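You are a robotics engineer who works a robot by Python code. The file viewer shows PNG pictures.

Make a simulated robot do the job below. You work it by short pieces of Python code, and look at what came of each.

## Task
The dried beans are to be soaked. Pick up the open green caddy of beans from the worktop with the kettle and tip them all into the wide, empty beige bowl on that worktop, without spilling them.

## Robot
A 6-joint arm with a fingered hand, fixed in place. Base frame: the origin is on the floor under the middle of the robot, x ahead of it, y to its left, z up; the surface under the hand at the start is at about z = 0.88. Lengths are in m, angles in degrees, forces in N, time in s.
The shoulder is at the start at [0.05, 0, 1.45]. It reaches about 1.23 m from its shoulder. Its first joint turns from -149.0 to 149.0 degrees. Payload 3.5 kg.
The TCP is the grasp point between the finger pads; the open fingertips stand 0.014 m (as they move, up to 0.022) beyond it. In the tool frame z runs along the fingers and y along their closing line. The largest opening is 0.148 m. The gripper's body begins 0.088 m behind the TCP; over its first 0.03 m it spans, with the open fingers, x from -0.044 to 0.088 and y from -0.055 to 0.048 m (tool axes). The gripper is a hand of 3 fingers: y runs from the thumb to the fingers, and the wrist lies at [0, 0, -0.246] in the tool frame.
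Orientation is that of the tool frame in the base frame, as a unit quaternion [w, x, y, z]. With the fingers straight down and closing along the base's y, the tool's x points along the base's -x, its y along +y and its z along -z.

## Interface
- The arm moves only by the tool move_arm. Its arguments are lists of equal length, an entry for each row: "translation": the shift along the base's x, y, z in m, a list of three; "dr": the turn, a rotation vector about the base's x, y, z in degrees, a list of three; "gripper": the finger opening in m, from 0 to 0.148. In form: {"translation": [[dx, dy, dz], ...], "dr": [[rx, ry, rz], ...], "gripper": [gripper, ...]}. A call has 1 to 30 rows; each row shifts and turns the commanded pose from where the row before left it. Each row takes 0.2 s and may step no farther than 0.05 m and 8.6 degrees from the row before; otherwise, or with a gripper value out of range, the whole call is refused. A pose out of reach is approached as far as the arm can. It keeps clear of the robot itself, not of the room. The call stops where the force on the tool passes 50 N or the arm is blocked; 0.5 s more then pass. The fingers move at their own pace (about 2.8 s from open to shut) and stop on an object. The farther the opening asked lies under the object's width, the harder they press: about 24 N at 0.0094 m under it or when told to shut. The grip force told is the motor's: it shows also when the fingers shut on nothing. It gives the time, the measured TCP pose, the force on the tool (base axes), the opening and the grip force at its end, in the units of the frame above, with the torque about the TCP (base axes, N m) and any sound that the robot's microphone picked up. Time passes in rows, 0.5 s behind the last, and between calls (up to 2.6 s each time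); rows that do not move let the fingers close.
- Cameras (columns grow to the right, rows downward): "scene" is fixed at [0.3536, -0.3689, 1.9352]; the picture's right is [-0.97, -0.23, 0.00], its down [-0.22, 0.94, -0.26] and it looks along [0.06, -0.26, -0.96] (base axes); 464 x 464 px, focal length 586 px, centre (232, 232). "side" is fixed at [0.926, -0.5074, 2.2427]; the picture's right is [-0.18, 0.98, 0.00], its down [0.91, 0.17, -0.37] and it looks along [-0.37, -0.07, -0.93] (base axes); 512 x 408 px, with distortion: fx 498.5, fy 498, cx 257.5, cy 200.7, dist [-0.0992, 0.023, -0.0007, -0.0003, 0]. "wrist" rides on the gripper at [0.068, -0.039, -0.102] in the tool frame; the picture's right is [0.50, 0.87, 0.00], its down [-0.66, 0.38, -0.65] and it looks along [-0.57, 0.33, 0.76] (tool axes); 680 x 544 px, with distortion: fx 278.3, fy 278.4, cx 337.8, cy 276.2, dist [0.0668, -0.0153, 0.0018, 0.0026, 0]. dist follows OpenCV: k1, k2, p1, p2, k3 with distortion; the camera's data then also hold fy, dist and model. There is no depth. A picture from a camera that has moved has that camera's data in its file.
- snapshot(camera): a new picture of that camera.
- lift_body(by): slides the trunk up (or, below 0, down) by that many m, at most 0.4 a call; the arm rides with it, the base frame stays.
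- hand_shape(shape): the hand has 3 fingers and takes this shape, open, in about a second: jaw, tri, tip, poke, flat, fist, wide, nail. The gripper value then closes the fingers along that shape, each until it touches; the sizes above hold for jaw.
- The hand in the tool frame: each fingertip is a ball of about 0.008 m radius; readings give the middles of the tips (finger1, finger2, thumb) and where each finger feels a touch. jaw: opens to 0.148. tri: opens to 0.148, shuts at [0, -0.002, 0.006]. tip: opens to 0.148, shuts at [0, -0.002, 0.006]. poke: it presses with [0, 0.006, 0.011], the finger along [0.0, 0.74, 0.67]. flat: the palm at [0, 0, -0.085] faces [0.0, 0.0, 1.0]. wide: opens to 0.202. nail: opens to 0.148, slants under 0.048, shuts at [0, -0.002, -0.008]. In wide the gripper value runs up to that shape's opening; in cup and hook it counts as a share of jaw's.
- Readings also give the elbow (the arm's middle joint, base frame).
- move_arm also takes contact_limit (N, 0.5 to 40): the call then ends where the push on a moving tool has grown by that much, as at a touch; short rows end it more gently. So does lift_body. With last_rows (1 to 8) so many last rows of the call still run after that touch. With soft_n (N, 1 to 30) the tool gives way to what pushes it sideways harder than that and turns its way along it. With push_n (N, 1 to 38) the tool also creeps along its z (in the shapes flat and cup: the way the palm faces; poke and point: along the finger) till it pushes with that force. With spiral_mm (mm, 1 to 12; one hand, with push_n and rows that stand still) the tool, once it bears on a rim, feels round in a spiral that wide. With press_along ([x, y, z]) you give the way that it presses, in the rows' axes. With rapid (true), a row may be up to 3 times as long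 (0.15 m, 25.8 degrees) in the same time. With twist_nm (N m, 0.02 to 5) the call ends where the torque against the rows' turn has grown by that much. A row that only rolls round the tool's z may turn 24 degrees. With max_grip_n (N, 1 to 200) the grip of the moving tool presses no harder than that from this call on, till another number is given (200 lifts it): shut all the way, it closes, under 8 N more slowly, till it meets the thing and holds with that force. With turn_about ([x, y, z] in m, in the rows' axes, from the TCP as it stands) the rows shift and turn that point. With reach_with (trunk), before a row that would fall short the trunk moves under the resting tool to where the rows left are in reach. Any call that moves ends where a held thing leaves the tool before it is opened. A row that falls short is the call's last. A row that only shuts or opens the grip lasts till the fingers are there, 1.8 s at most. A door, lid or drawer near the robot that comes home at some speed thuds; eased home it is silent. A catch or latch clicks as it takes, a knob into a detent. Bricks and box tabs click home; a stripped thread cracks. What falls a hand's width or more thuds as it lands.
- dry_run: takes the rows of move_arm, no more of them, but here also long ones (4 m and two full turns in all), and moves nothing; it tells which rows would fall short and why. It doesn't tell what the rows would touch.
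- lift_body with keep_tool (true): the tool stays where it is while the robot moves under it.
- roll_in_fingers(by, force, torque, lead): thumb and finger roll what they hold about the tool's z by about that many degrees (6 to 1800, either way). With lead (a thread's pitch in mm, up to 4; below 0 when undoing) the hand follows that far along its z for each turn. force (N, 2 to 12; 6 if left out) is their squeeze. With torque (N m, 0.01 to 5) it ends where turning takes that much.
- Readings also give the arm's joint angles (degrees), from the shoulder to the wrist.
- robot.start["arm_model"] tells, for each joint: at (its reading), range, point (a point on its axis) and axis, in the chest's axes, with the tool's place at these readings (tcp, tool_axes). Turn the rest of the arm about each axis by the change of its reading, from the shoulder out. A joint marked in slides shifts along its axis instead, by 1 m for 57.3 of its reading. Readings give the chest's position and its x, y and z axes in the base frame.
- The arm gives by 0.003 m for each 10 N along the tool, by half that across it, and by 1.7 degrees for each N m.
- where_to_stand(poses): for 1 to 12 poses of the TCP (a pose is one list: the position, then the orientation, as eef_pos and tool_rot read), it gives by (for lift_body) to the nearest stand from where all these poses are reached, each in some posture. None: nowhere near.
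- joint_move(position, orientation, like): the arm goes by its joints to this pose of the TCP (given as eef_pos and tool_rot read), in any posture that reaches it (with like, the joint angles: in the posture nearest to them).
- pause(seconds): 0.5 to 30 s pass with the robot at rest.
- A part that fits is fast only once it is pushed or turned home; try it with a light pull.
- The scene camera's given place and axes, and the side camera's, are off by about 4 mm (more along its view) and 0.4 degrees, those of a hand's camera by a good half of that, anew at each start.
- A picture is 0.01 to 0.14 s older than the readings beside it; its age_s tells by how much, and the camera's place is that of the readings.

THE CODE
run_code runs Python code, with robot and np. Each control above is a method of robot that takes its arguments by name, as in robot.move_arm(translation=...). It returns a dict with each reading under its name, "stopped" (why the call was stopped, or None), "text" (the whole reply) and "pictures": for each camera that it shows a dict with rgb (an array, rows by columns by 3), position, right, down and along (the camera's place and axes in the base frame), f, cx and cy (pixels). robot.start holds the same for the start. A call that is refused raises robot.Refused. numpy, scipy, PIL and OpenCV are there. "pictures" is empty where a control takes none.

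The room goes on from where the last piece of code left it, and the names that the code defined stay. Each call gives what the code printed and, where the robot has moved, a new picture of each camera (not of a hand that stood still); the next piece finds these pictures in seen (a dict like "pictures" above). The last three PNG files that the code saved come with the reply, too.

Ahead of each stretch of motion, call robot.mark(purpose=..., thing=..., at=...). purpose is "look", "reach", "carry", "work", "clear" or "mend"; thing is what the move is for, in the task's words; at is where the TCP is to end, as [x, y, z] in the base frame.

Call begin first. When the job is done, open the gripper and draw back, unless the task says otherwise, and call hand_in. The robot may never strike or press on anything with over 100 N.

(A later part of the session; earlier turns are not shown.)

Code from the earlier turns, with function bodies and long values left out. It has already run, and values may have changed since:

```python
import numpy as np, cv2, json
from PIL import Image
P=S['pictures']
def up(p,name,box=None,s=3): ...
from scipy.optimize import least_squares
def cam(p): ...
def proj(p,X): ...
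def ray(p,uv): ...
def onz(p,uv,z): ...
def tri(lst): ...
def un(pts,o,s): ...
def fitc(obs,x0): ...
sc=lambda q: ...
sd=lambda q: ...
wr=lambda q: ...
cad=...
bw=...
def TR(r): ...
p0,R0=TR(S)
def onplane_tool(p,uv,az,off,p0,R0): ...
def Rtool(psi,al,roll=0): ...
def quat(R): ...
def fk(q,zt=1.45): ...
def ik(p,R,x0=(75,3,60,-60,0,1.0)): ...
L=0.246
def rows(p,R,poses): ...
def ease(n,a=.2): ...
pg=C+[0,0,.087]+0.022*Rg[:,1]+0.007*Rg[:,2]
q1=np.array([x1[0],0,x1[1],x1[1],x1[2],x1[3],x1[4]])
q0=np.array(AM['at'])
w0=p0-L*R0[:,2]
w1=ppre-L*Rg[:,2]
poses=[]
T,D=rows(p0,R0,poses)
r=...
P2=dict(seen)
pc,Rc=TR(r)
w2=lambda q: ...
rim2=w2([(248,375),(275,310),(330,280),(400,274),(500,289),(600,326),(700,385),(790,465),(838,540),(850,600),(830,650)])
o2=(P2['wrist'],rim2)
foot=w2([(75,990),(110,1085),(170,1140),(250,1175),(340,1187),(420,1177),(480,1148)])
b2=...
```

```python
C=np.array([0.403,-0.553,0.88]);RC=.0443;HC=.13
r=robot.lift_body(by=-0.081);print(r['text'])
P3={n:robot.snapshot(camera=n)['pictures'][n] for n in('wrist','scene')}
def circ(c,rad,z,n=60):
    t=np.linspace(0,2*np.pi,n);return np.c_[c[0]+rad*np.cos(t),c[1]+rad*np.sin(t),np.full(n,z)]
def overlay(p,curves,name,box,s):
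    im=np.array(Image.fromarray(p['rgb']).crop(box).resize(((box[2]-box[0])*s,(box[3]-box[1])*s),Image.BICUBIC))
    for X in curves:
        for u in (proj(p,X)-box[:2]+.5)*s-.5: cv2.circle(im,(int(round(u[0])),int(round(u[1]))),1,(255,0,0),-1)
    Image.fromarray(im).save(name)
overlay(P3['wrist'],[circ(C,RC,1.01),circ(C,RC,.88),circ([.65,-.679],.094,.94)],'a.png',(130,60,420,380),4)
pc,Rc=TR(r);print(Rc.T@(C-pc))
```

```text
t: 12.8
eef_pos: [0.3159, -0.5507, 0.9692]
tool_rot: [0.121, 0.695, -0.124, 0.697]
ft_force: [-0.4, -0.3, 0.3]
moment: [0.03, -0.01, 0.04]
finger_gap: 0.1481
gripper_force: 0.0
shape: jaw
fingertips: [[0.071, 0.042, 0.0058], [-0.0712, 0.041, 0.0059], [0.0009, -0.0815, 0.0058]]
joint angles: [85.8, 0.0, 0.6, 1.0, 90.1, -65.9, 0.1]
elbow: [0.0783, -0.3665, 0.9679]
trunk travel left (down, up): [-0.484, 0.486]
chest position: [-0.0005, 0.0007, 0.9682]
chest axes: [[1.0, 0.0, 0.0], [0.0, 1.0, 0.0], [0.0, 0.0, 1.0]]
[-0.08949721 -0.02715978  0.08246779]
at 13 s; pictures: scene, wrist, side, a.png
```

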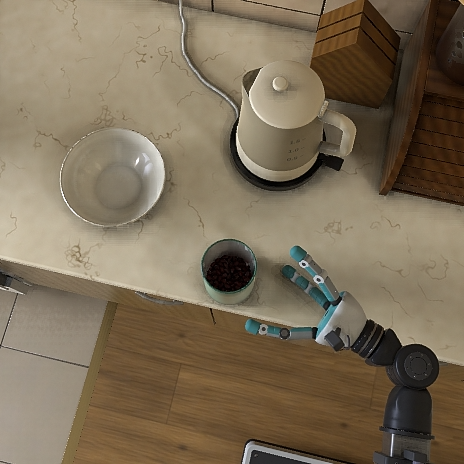

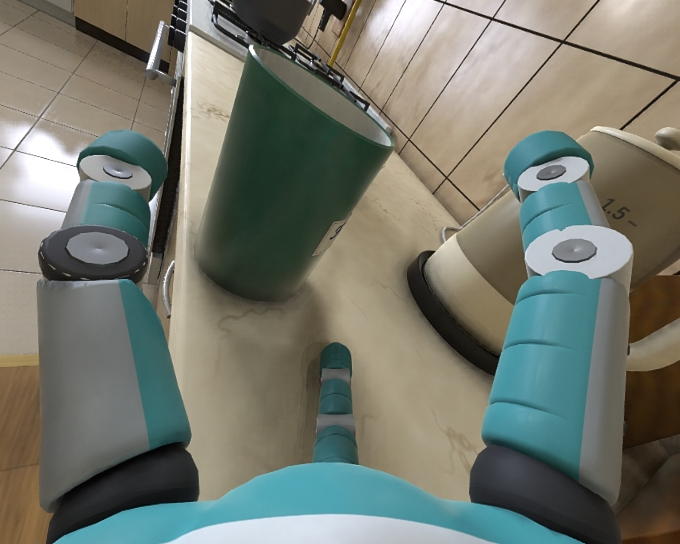

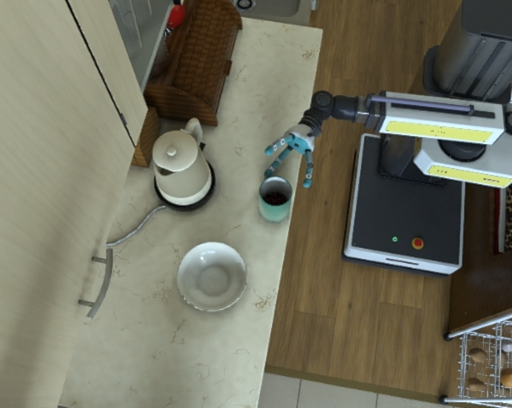

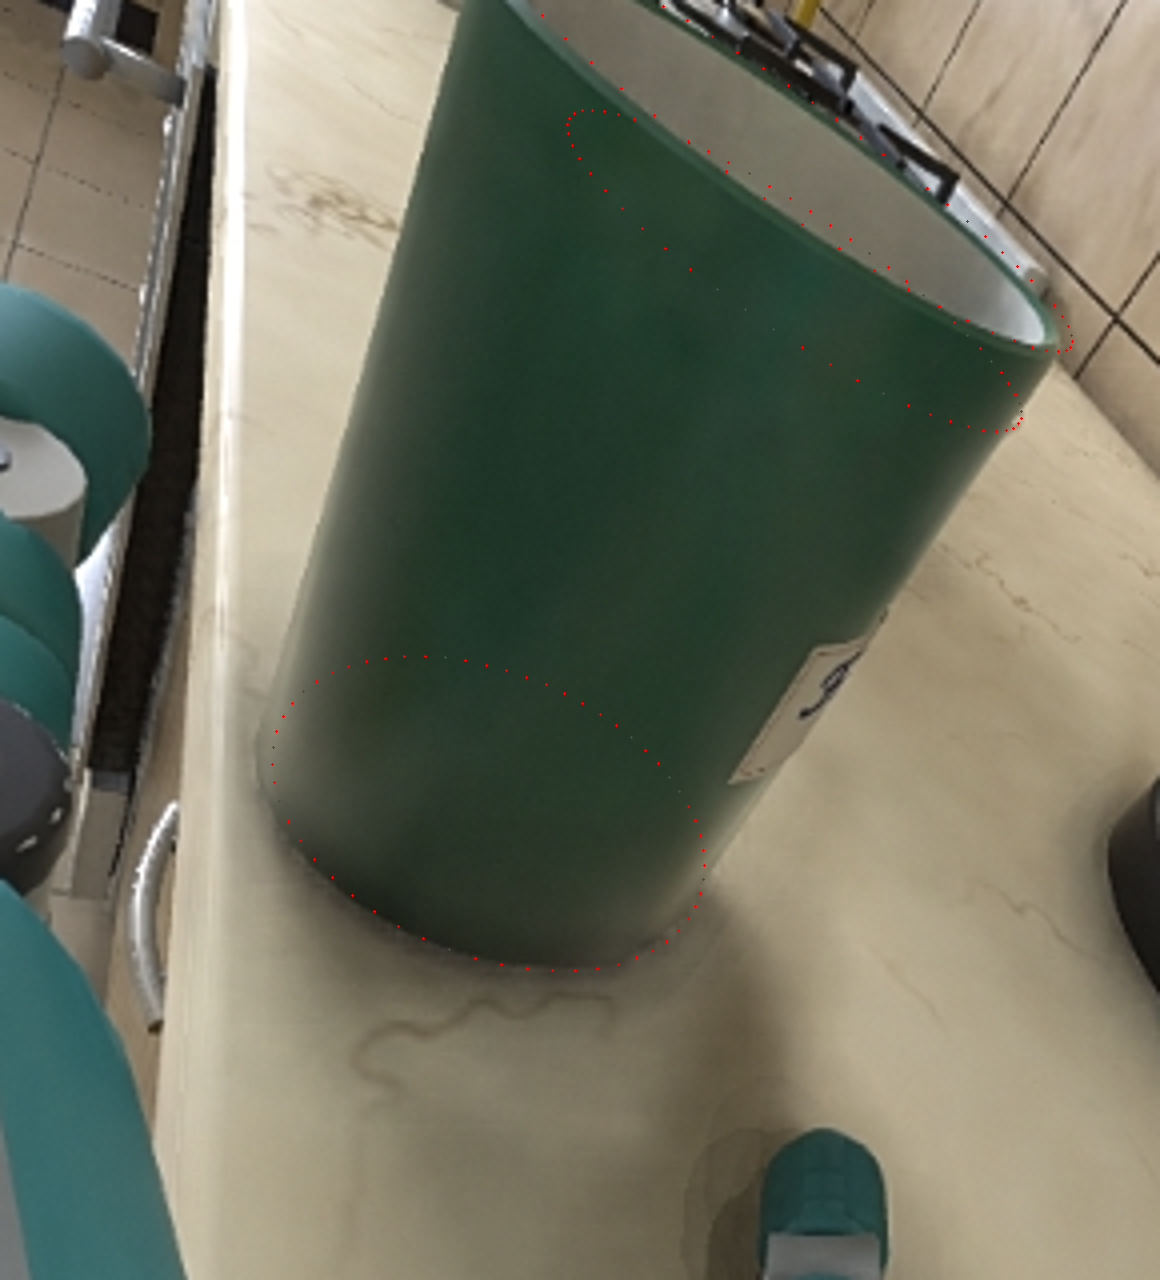

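```python
C=np.array([0.4032,-0.552,0.88]);HC=.129
pc,Rc=TR(r)
def path(r,fn,n,a=.25):
    p,R=TR(r);return rows(p,R,[fn(s) for s in ease(n,a)])
d=Rc.T@(C-pc);print(d)
def fn(s):
    yc=np.interp(s,[0,.3,.85,1],[d[1],-.021,-.021,-.024])
    zc=d[2]+(-.005-d[2])*s
    return pc+Rc[:,1]*(d[1]-yc)+Rc[:,2]*(d[2]-zc),Rc
T,D=path(r,fn,10)
for t in T:t[2]=0.
r=robot.move_arm(translation=T,dr=D,gripper=[.148]*10);print(r['text'])
pc,Rc=TR(r);print(Rc.T@(C-pc))
P4={n:robot.snapshot(camera=n)['pictures'][n] for n in('wrist','scene','side')}
up(P4['scene'],'a.png',(170,210,330,350),7);up(P4['side'],'b.png',(230,140,340,240),9)
```

```text
[-0.0895016  -0.02816796  0.08231433]
t: 15.1
eef_pos: [0.3983, -0.5773, 0.9694]
tool_rot: [0.121, 0.695, -0.124, 0.698]
ft_force: [-0.3, 0.1, 0.3]
moment: [-0.02, 0.01, 0.0]
finger_gap: 0.1481
gripper_force: 0.1
shape: jaw
fingertips: [[0.071, 0.042, 0.0058], [-0.0712, 0.041, 0.0059], [0.0009, -0.0815, 0.0058]]
joint angles: [76.6, 0.0, 1.7, 2.1, 90.1, -56.7, 0.1]
elbow: [0.1409, -0.3942, 0.9657]
joints allow a turn about the tool's z of: [170.0, -170.0]
trunk travel left (down, up): [-0.484, 0.486]
chest position: [-0.0005, 0.0006, 0.9682]
chest axes: [[1.0, 0.0, 0.0], [0.0, 1.0, 0.0001], [0.0, -0.0001, 1.0]]
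[-0.08950958 -0.02501415 -0.00433453]
at 15 s; pictures: scene, wrist, side, a.png, b.png
```

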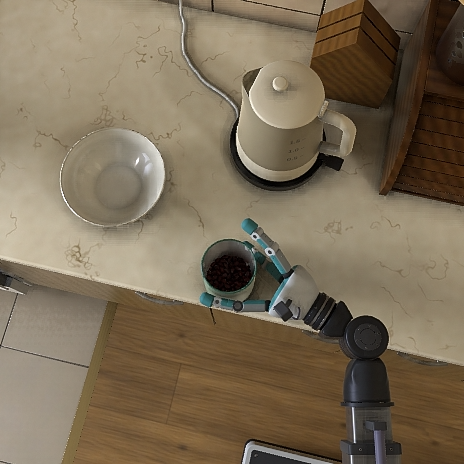

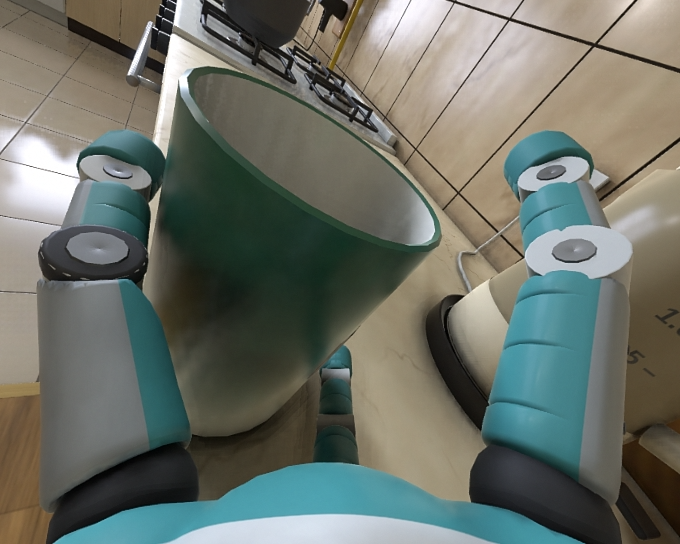

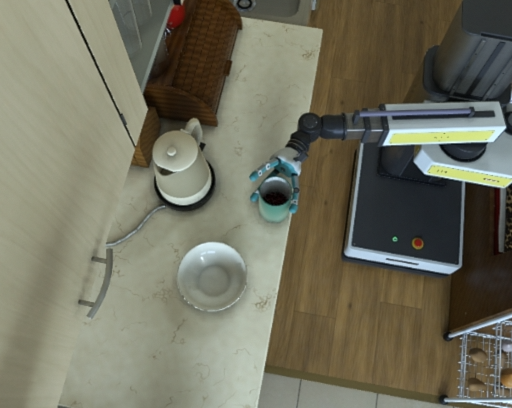

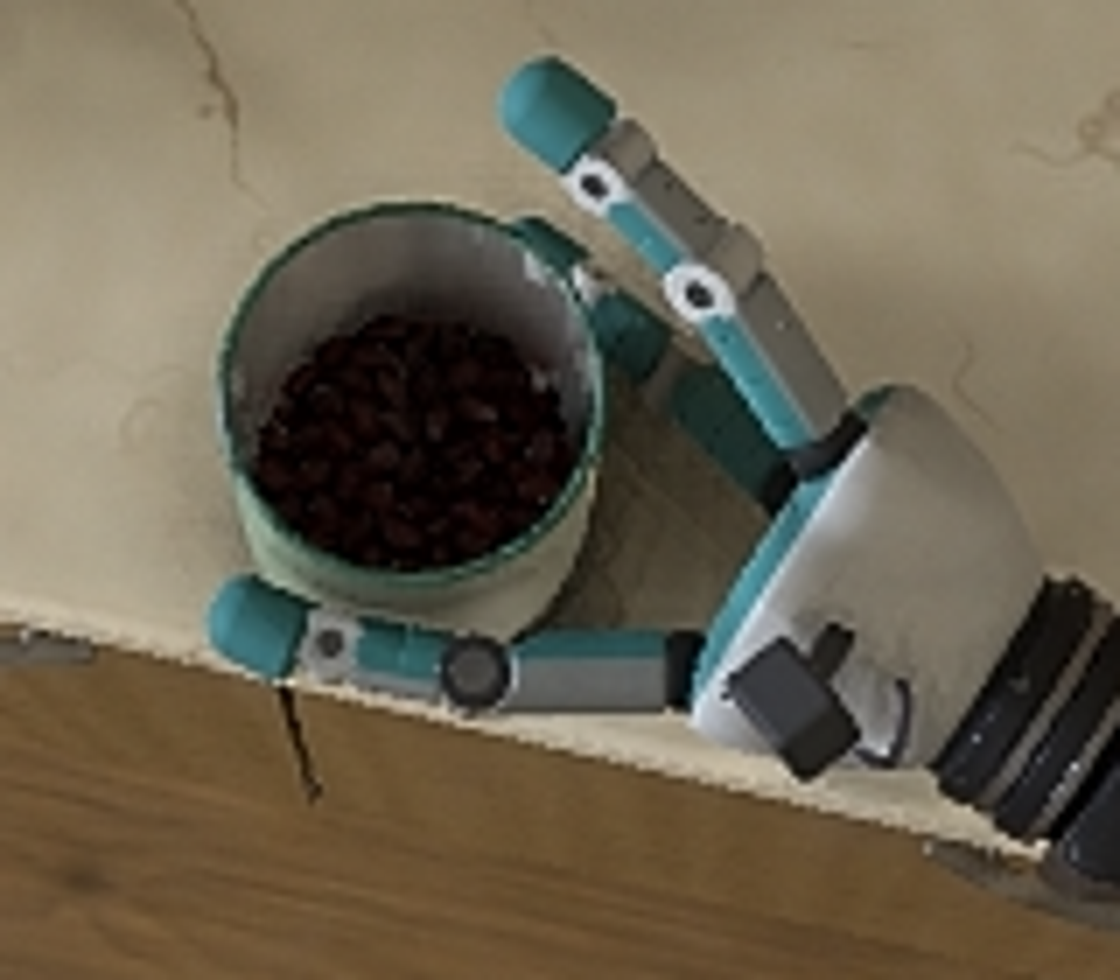

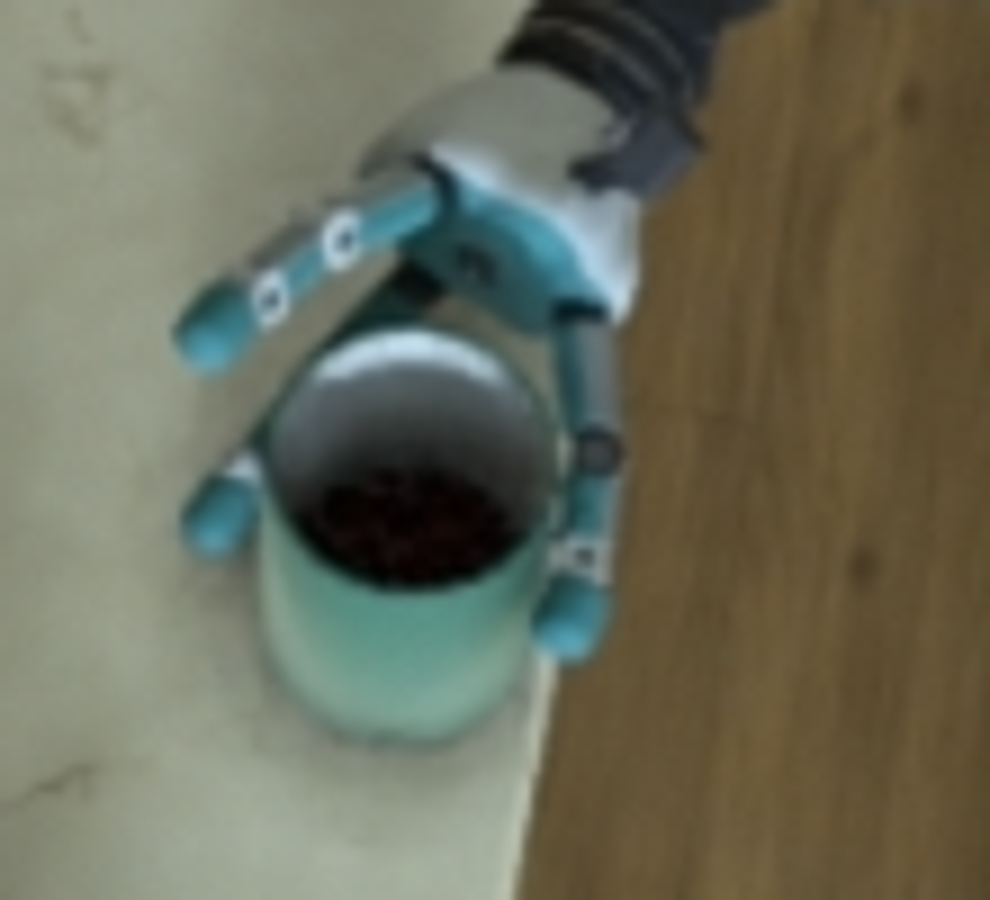

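```python
r=robot.move_arm(translation=[[0,0,0]]*3,dr=[[0,0,0]]*3,gripper=[.122]*3,max_grip_n=1.5);print(r['text'])
P5={n:robot.snapshot(camera=n)['pictures'][n] for n in('wrist','scene','side')}
up(P5['scene'],'a.png',(170,210,330,350),7)
```

```text
t: 17.5
eef_pos: [0.3981, -0.5769, 0.9695]
tool_rot: [0.122, 0.696, -0.124, 0.697]
ft_force: [-0.2, 0.7, -0.3]
mean force: [0.37, 0.39, -0.04]
moment: [0.03, -0.01, 0.0]
finger_gap: 0.121
gripper_force: 0.1
shape: jaw
fingertips: [[0.0599, 0.0352, 0.0059], [-0.06, 0.0352, 0.0063], [0.0, -0.0687, 0.0064]]
touch: [-, -, [0.0004, -0.0646, -0.0105]]
joint angles: [76.6, 0.0, 1.7, 2.1, 90.1, -56.7, 0.1]
elbow: [0.1442, -0.3935, 0.9664]
joints allow a turn about the tool's z of: [170.0, -170.0]
trunk travel left (down, up): [-0.484, 0.486]
chest position: [-0.0005, 0.0007, 0.9682]
chest axes: [[1.0, 0.0, 0.0], [0.0, 1.0, 0.0], [0.0, 0.0, 1.0]]
at 18 s; pictures: scene, wrist, side, a.png
```

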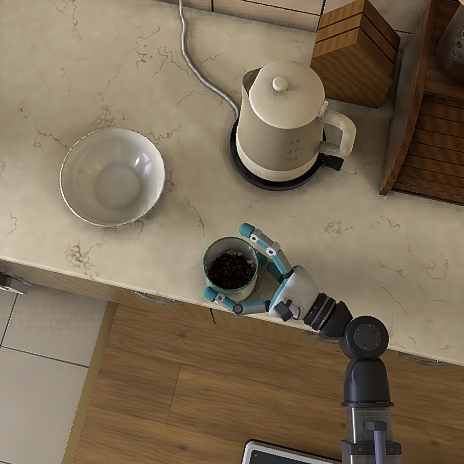

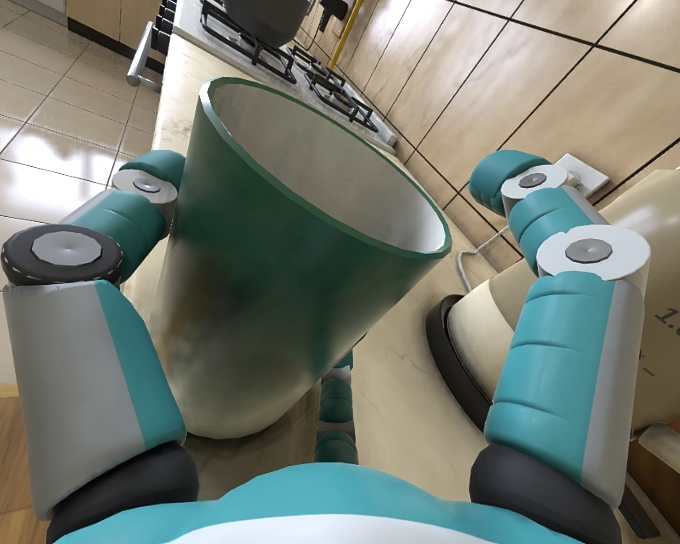

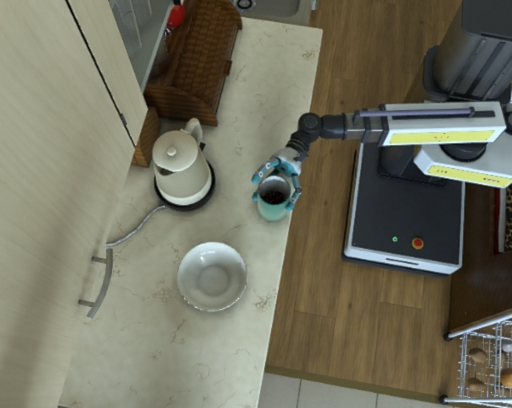

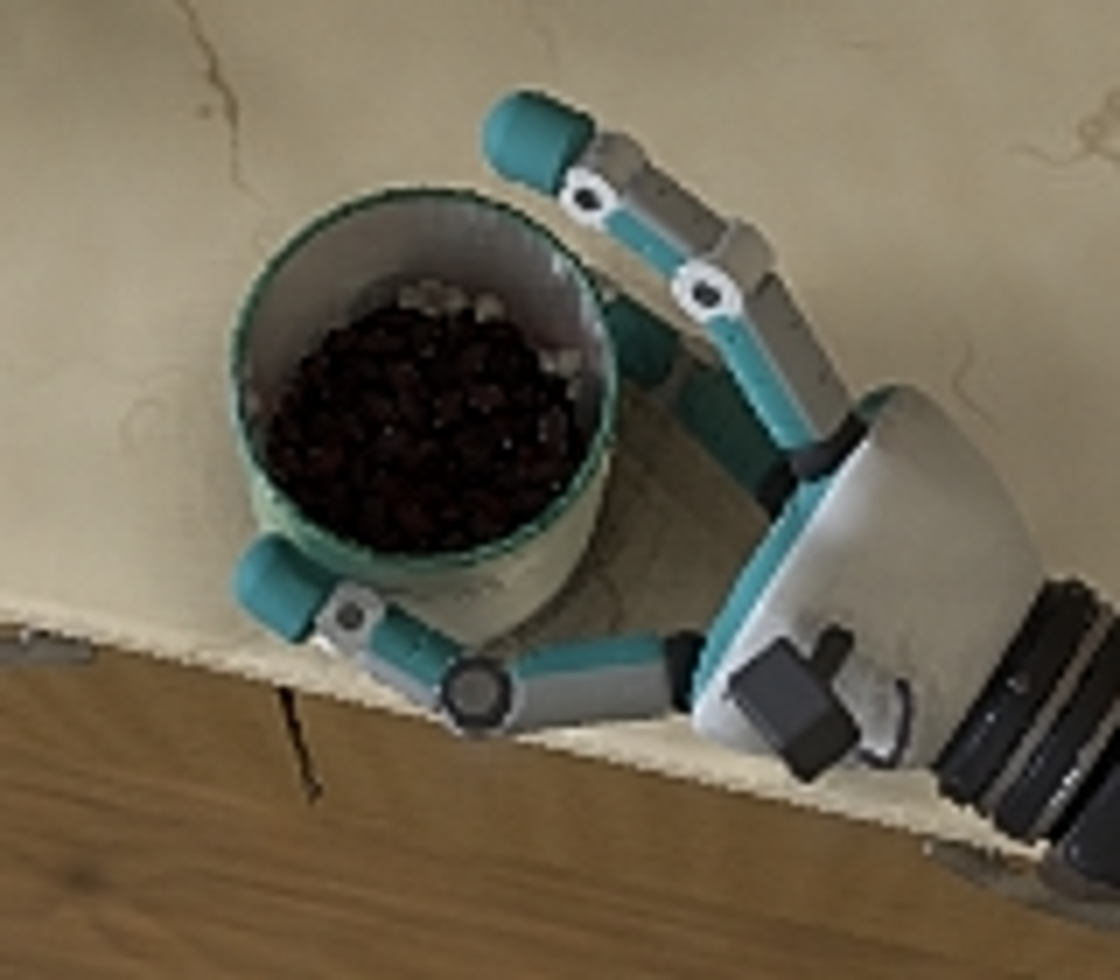

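```python
pc,Rc=TR(r)
print('f1',onplane_tool(P5['wrist'],[(532,180),(593,250)],30,-.009,pc,Rc).round(4).tolist())
print('th',onplane_tool(P5['wrist'],[(146,186),(66,248)],-90,.009,pc,Rc).round(4).tolist())
print('f1 open',onplane_tool(P['wrist'],[(551,174),(574,250)],30,-.009,p0,R0).round(4).tolist())
print('th open',onplane_tool(P['wrist'],[(117,170),(97,248)],-90,.009,p0,R0).round(4).tolist())
for PP,rim,foot in[(P4,[(179,80),(190,68),(212,66),(260,79),(330,117),(390,162),(428,202),(441,232),(436,246)],[(195,435),(215,437),(240,433)]),(P5,[(199,92),(208,79),(228,77),(270,89),(340,125),(400,169),(440,210),(452,240),(446,255)],[(200,436),(222,439),(245,436)])]:
    for z in(1.008,1.009,1.010):
        X=onz(PP['wrist'],rim,z);o=least_squares(lambda x:np.hypot(X[:,0]-x[0],X[:,1]-x[1])-x[2],[.4,-.55,.04]);print(z,o.x.round(4),np.abs(o.fun).max().round(4))
a=np.hstack([P4['wrist']['rgb'][40:480,130:480],P5['wrist']['rgb'][40:480,130:480]])
Image.fromarray((255*(cv2.resize(a,None,fx=2,fy=2,interpolation=cv2.INTER_CUBIC)/255.)**.7).astype(np.uint8)).save('a.png')
print(r['touch'])
```

```text
f1 [[0.0703, -0.0188], [0.0664, -0.0511]]
th [[0.0693, -0.021], [0.0692, -0.0521]]
f1 open [[0.078, -0.0179], [0.0671, -0.0487]]
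th open [[0.0805, -0.0171], [0.0683, -0.0484]]
1.008 [ 0.408  -0.5556  0.0468] 0.001
1.009 [ 0.4047 -0.5539  0.0451] 0.001
1.01 [ 0.4014 -0.5522  0.0434] 0.0009
1.008 [ 0.4042 -0.5597  0.0465] 0.0008
1.009 [ 0.401  -0.5578  0.0448] 0.0007
1.01 [ 0.3979 -0.5559  0.0431] 0.0007
[None, None, [0.0004, -0.0646, -0.0105]]
at 18 s; pictures: a.png
```

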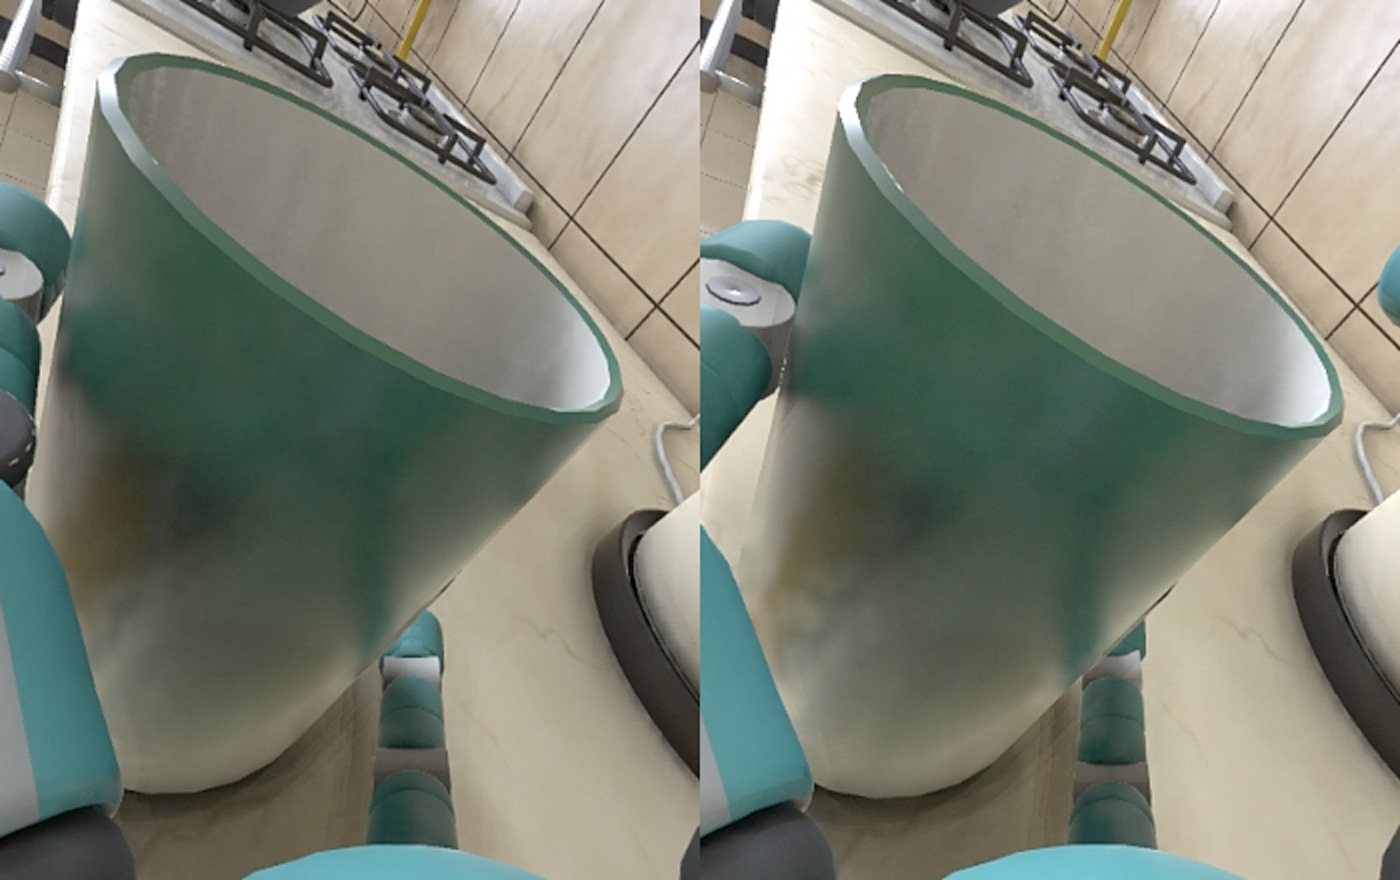

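```python
C0=np.array([0.4035,-0.553,0.88]);C=np.array([0.400,-0.557,0.88]);HC=.1295
Rg=Rtool(-20,0,-30);f=Rg[:,2];rt=Rtool(-20,0)[:,1]
pg=C+[0,0,HC-.023]+.0405*f
robot.mark(purpose="mend",thing="green caddy of beans",at=[float(v) for v in pg])
pc,Rc=TR(r)
dy=(C-pc)@rt;print(dy,(C-pc)@f)
def fn(s): return pc+rt*dy*s,Rtool(-20,0,-30*s)
T,D=path(r,fn,8,.3)
r=robot.move_arm(translation=T,dr=D,gripper=[.148]*8);print(r['text'])
r=robot.lift_body(by=float(pg[2]-r['eef_pos'][2]));print(r['text'])
P6={n:robot.snapshot(camera=n)['pictures'][n] for n in('wrist','scene','side')}
up(P6['scene'],'a.png',(170,210,330,350),7)
overlay(P6['wrist'],[circ(C,RC,.88+HC),circ(C,RC,.88)],'b.png',(100,60,560,500),2)
```

```text
-0.019349721425958276 -0.0050207848726875415
t: 19.4
eef_pos: [0.4067, -0.5572, 0.9684]
tool_rot: [0.299, 0.704, 0.062, 0.641]
ft_force: [0.1, 0.9, 0.2]
moment: [0.01, 0.02, 0.01]
finger_gap: 0.1477
gripper_force: 0.1
shape: jaw
fingertips: [[0.0709, 0.0412, 0.0059], [-0.071, 0.0407, 0.0054], [-0.0006, -0.0824, 0.0049]]
joint angles: [75.1, 0.0, 1.3, 1.6, 90.1, -55.2, -30.0]
elbow: [0.15, -0.3765, 0.9724]
joints allow a turn about the tool's z of: [200.0, -140.0]
trunk travel left (down, up): [-0.484, 0.486]
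chest position: [-0.0005, 0.0007, 0.9682]
chest axes: [[1.0, 0.0, 0.0], [0.0, 1.0, 0.0], [0.0, 0.0, 1.0]]
t: 20.3
eef_pos: [0.4065, -0.5578, 0.9873]
tool_rot: [0.298, 0.704, 0.062, 0.641]
ft_force: [-0.2, -0.4, 0.5]
moment: [0.0, 0.03, 0.02]
finger_gap: 0.1477
gripper_force: 0.1
shape: jaw
fingertips: [[0.0709, 0.0412, 0.0059], [-0.071, 0.0407, 0.0054], [-0.0006, -0.0824, 0.0049]]
joint angles: [75.2, 0.0, 1.3, 1.6, 90.0, -55.2, -29.9]
elbow: [0.1488, -0.3747, 0.985]
trunk travel left (down, up): [-0.502, 0.468]
chest position: [0.0004, -0.0004, 0.9861]
chest axes: [[1.0, 0.0, 0.0], [0.0, 1.0, 0.0], [0.0, 0.0, 1.0]]
at 20 s; pictures: scene, wrist, side, a.png, b.png
```

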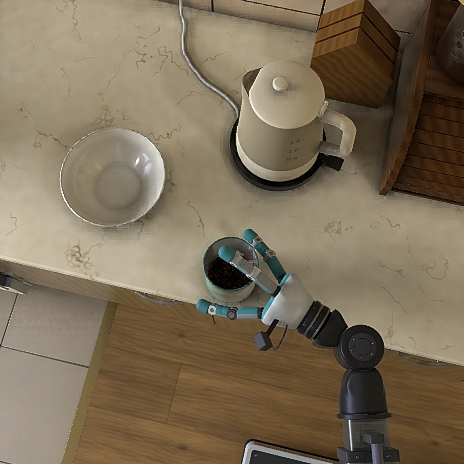

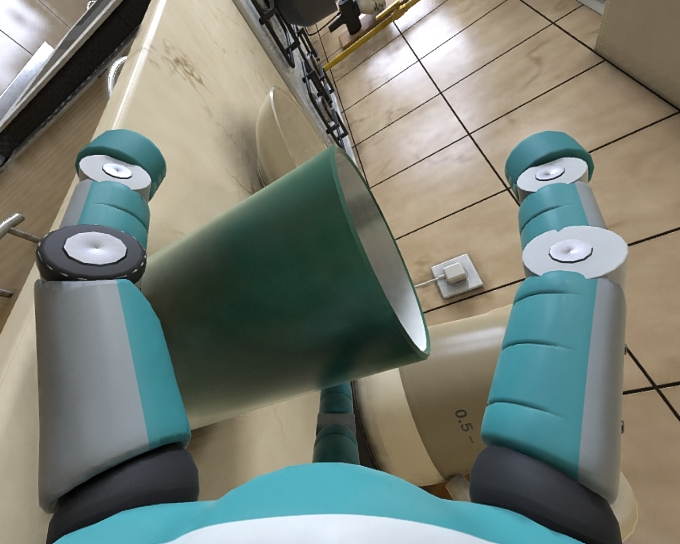

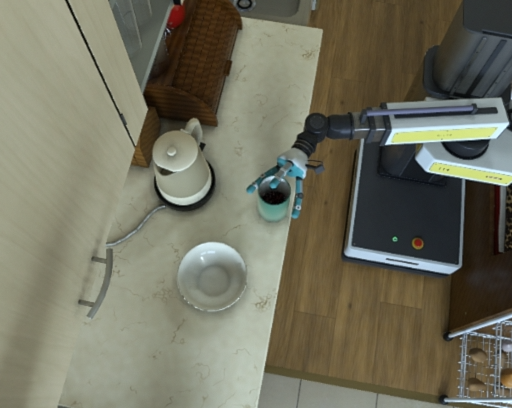

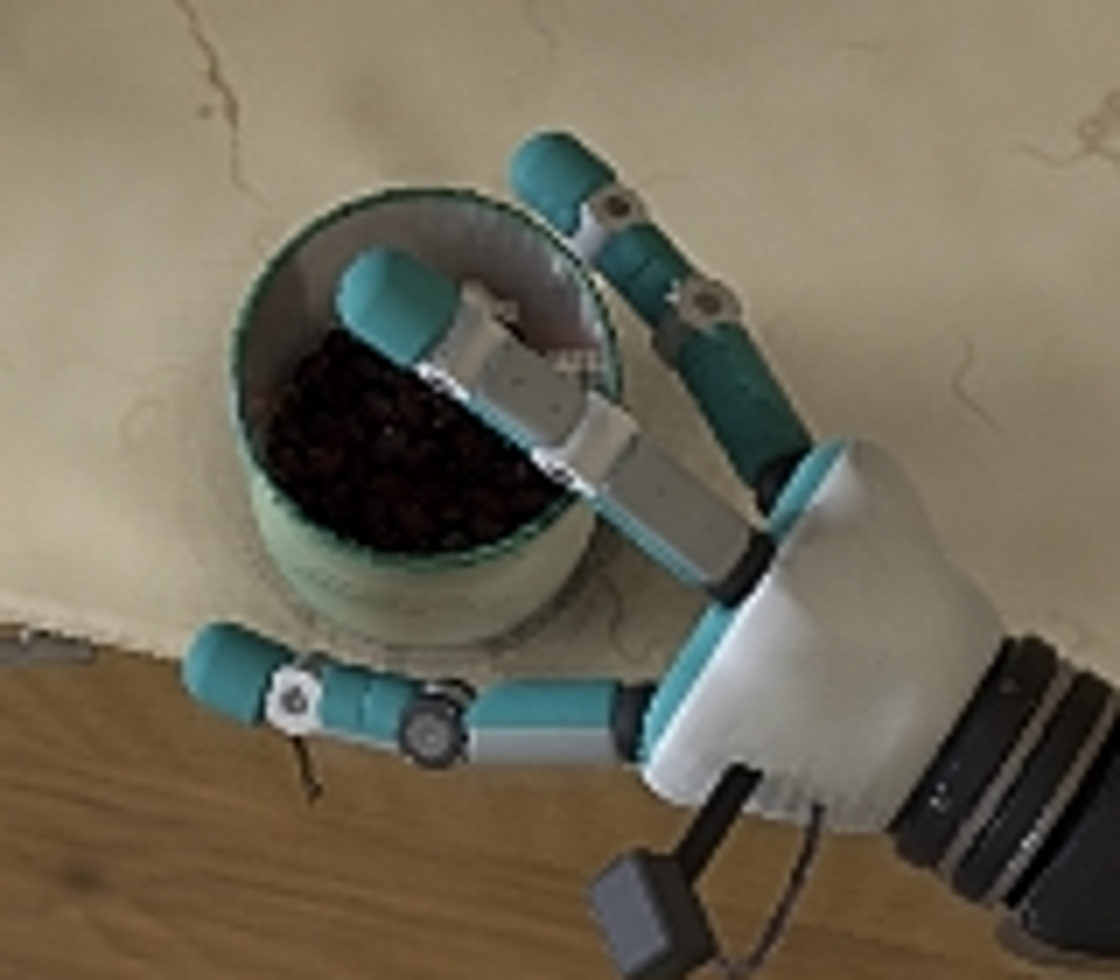

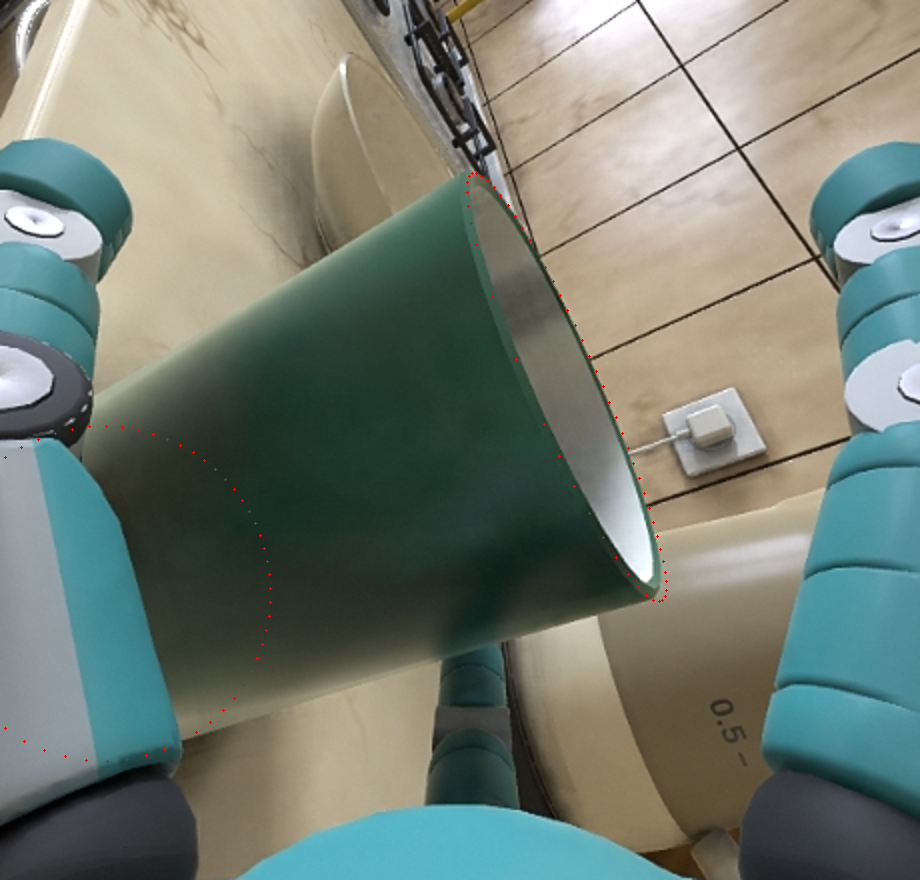

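```python
pc,Rc=TR(r)
robot.mark(purpose="reach",thing="green caddy of beans",at=[float(v) for v in pg])
dv=pg-pc;dv[2]=0;print(dv)
T,D=path(r,lambda s:(pc+dv*s,Rc),7,.35)
r=robot.move_arm(translation=T+[[0,0,0]]*4,dr=D+[[0,0,0]]*4,gripper=[.148]*6+[.135,.12,.105,.095,.088],max_grip_n=10);print(r['text'])
P7={n:robot.snapshot(camera=n)['pictures'][n] for n in('wrist','scene','side')}
up(P7['scene'],'a.png',(170,210,330,350),7)
```

```text
[ 0.03155755 -0.01305182  0.        ]
t: 25.1
eef_pos: [0.4373, -0.5728, 0.9879]
tool_rot: [0.298, 0.704, 0.061, 0.642]
ft_force: [0.0, -0.3, 0.7]
mean force: [0.1, -0.01, 0.12]
moment: [-0.05, -0.11, 0.01]
finger_gap: 0.0782
gripper_force: 1.8
shape: jaw
fingertips: [[0.0372, 0.0206, 0.0064], [-0.0381, 0.0215, 0.0054], [-0.0001, -0.0504, 0.0056]]
touch: [-, [-0.0426, 0.0207, -0.0577], [-0.0032, -0.0501, -0.0198]]
joint angles: [72.2, 0.0, 1.9, 2.2, 90.2, -52.2, -30.0]
elbow: [0.1781, -0.3933, 0.9858]
joints allow a turn about the tool's z of: [200.0, -140.0]
trunk travel left (down, up): [-0.502, 0.468]
chest position: [0.0005, -0.0006, 0.986]
chest axes: [[1.0, 0.0, -0.0001], [0.0, 1.0, 0.0002], [0.0001, -0.0002, 1.0]]
at 25 s; pictures: scene, wrist, side, a.png
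```

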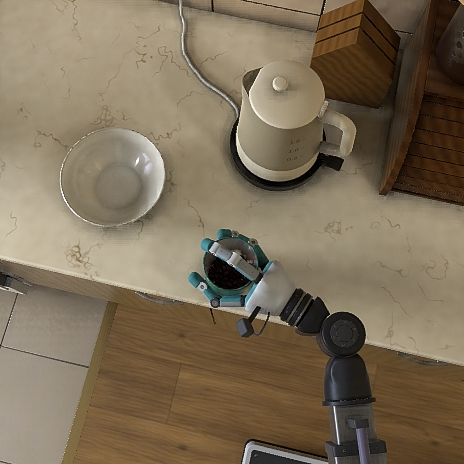

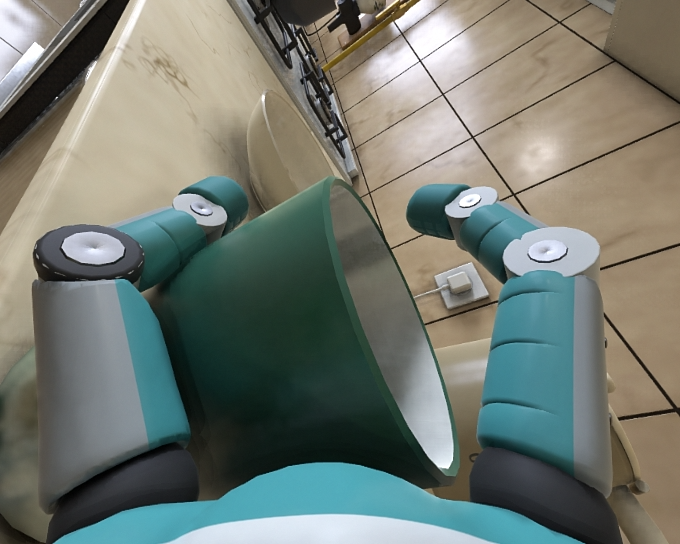

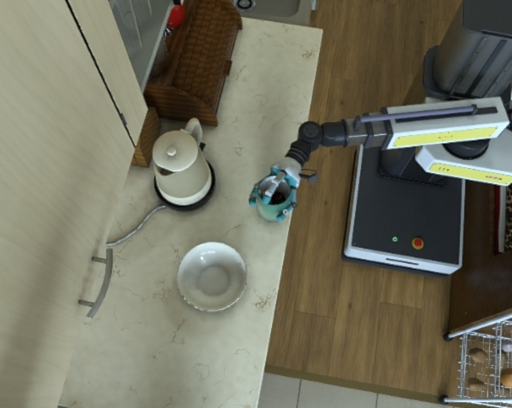

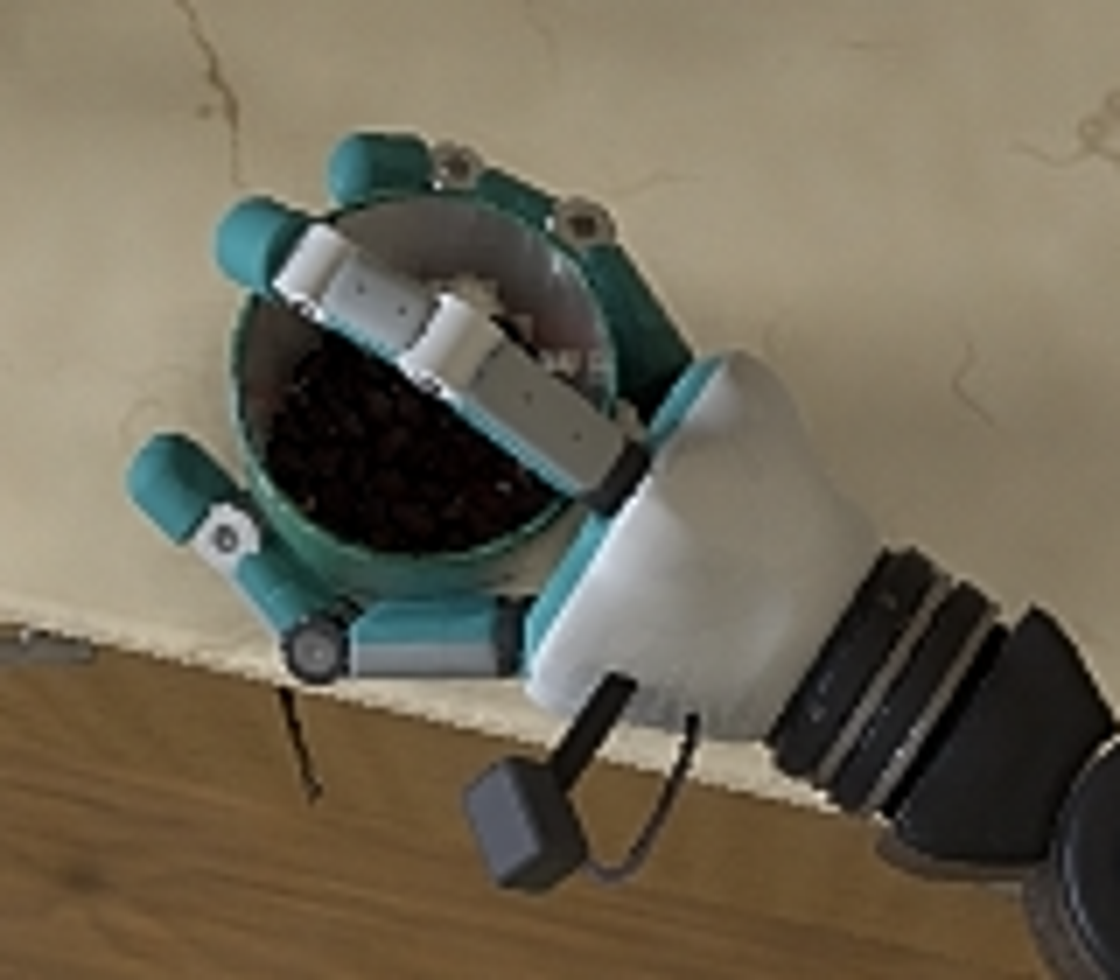

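```python
r=robot.move_arm(translation=[[0,0,0]]*4,dr=[[0,0,0]]*4,gripper=[.078,.072,.068,.068],max_grip_n=12);print(r['text'])
P7={n:robot.snapshot(camera=n)['pictures'][n] for n in('wrist','scene','side')}
up(P7['scene'],'a.png',(170,210,330,350),7)
```

```text
t: 26.6
eef_pos: [0.4373, -0.5727, 0.9884]
tool_rot: [0.299, 0.703, 0.06, 0.643]
ft_force: [0.5, -0.5, -0.1]
mean force: [0.02, -0.16, -0.38]
moment: [-0.03, -0.05, 0.01]
finger_gap: 0.0723
gripper_force: 11.0
shape: jaw
fingertips: [[0.0281, 0.0164, 0.0032], [-0.0347, 0.0191, 0.005], [-0.0002, -0.0477, 0.0062]]
touch: [-, [-0.0433, 0.021, -0.0579], [-0.0026, -0.0496, -0.0186]]
joint angles: [72.2, 0.0, 1.9, 2.2, 90.3, -52.2, -30.1]
elbow: [0.1781, -0.3933, 0.9858]
joints allow a turn about the tool's z of: [200.0, -140.0]
trunk travel left (down, up): [-0.502, 0.468]
chest position: [0.0004, -0.0005, 0.9861]
chest axes: [[1.0, 0.0, -0.0001], [0.0, 1.0, 0.0002], [0.0001, -0.0002, 1.0]]
at 27 s; pictures: scene, wrist, side, a.png
```

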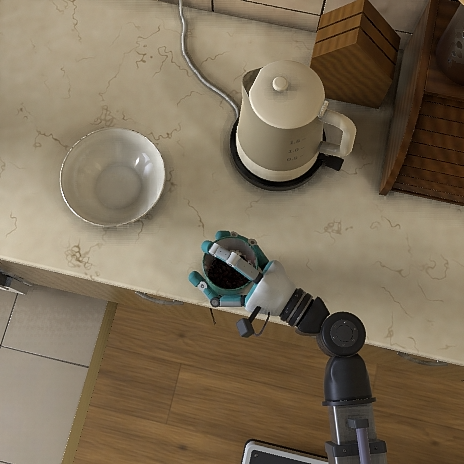

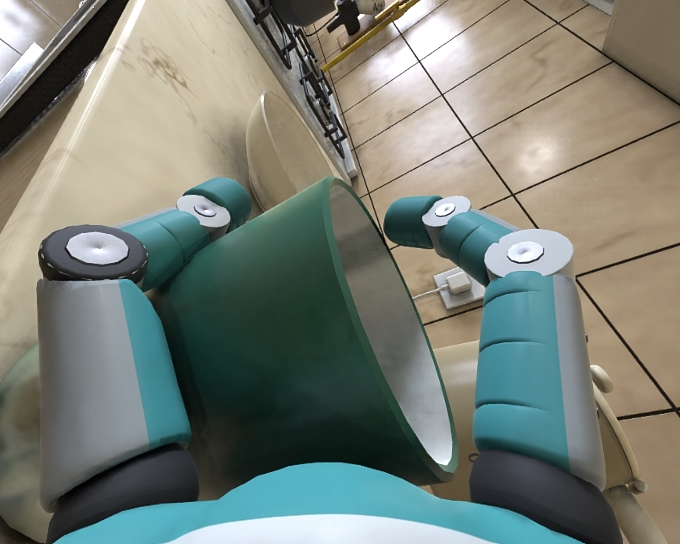

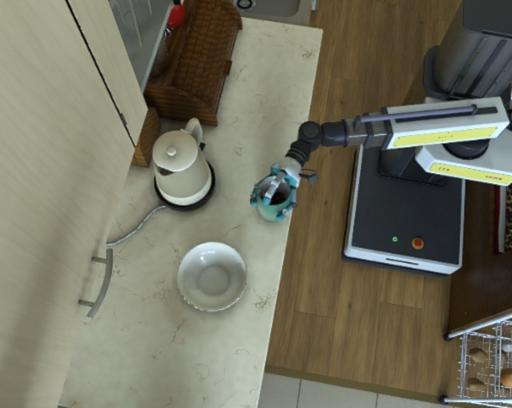

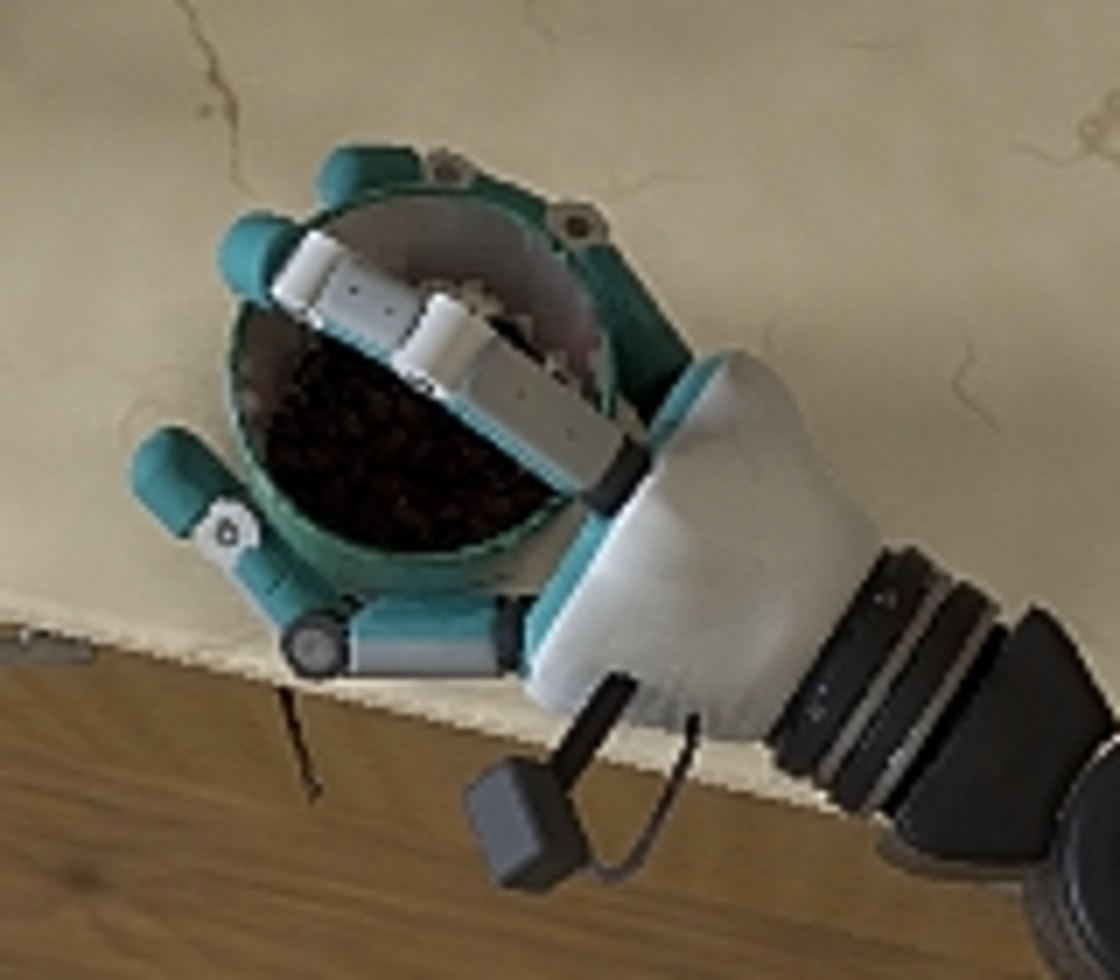

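```python
G=.068;rgrasp=r;pG,RG=TR(r)
robot.mark(purpose="carry",thing="green caddy of beans",at=[.667,-.625,1.028])
r=robot.lift_body(by=0.041);print(r['text'])
P8={n:robot.snapshot(camera=n)['pictures'][n] for n in('wrist','scene','side')}
B=np.array([.650,-.680,.940]);RB=.094
overlay(P8['wrist'],[circ(B,RB,B[2],90)],'a.png',(200,50,400,250),5)
overlay(P2['wrist'],[circ(B,RB,B[2],90)],'b.png',(220,110,400,250),5)
a=np.hstack([P7['wrist']['rgb'][140:500,130:480],P8['wrist']['rgb'][140:500,130:480]])
Image.fromarray((255*(cv2.resize(a,None,fx=2,fy=2,interpolation=cv2.INTER_CUBIC)/255.)**.7).astype(np.uint8)).save('c.png')
```

```text
t: 27.8
eef_pos: [0.4372, -0.5724, 1.0286]
tool_rot: [0.3, 0.704, 0.064, 0.641]
ft_force: [0.3, 0.5, -2.7]
moment: [-0.07, -0.11, -0.03]
finger_gap: 0.0709
gripper_force: 6.6
shape: jaw
fingertips: [[0.0303, 0.0165, 0.005], [-0.0358, 0.0194, 0.0051], [0.0, -0.0483, 0.0057]]
touch: [-, [-0.0397, 0.0179, -0.0639], [-0.0028, -0.0502, -0.0254]]
joint angles: [72.2, 0.0, 1.9, 2.3, 90.1, -52.2, -30.2]
elbow: [0.1752, -0.3905, 1.0308]
trunk travel left (down, up): [-0.543, 0.427]
chest position: [0.0006, 0.0004, 1.0264]
chest axes: [[1.0, 0.0, -0.0001], [0.0, 1.0, 0.0002], [0.0001, -0.0002, 1.0]]
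at 28 s; pictures: scene, wrist, side, a.png, b.png, c.png
```

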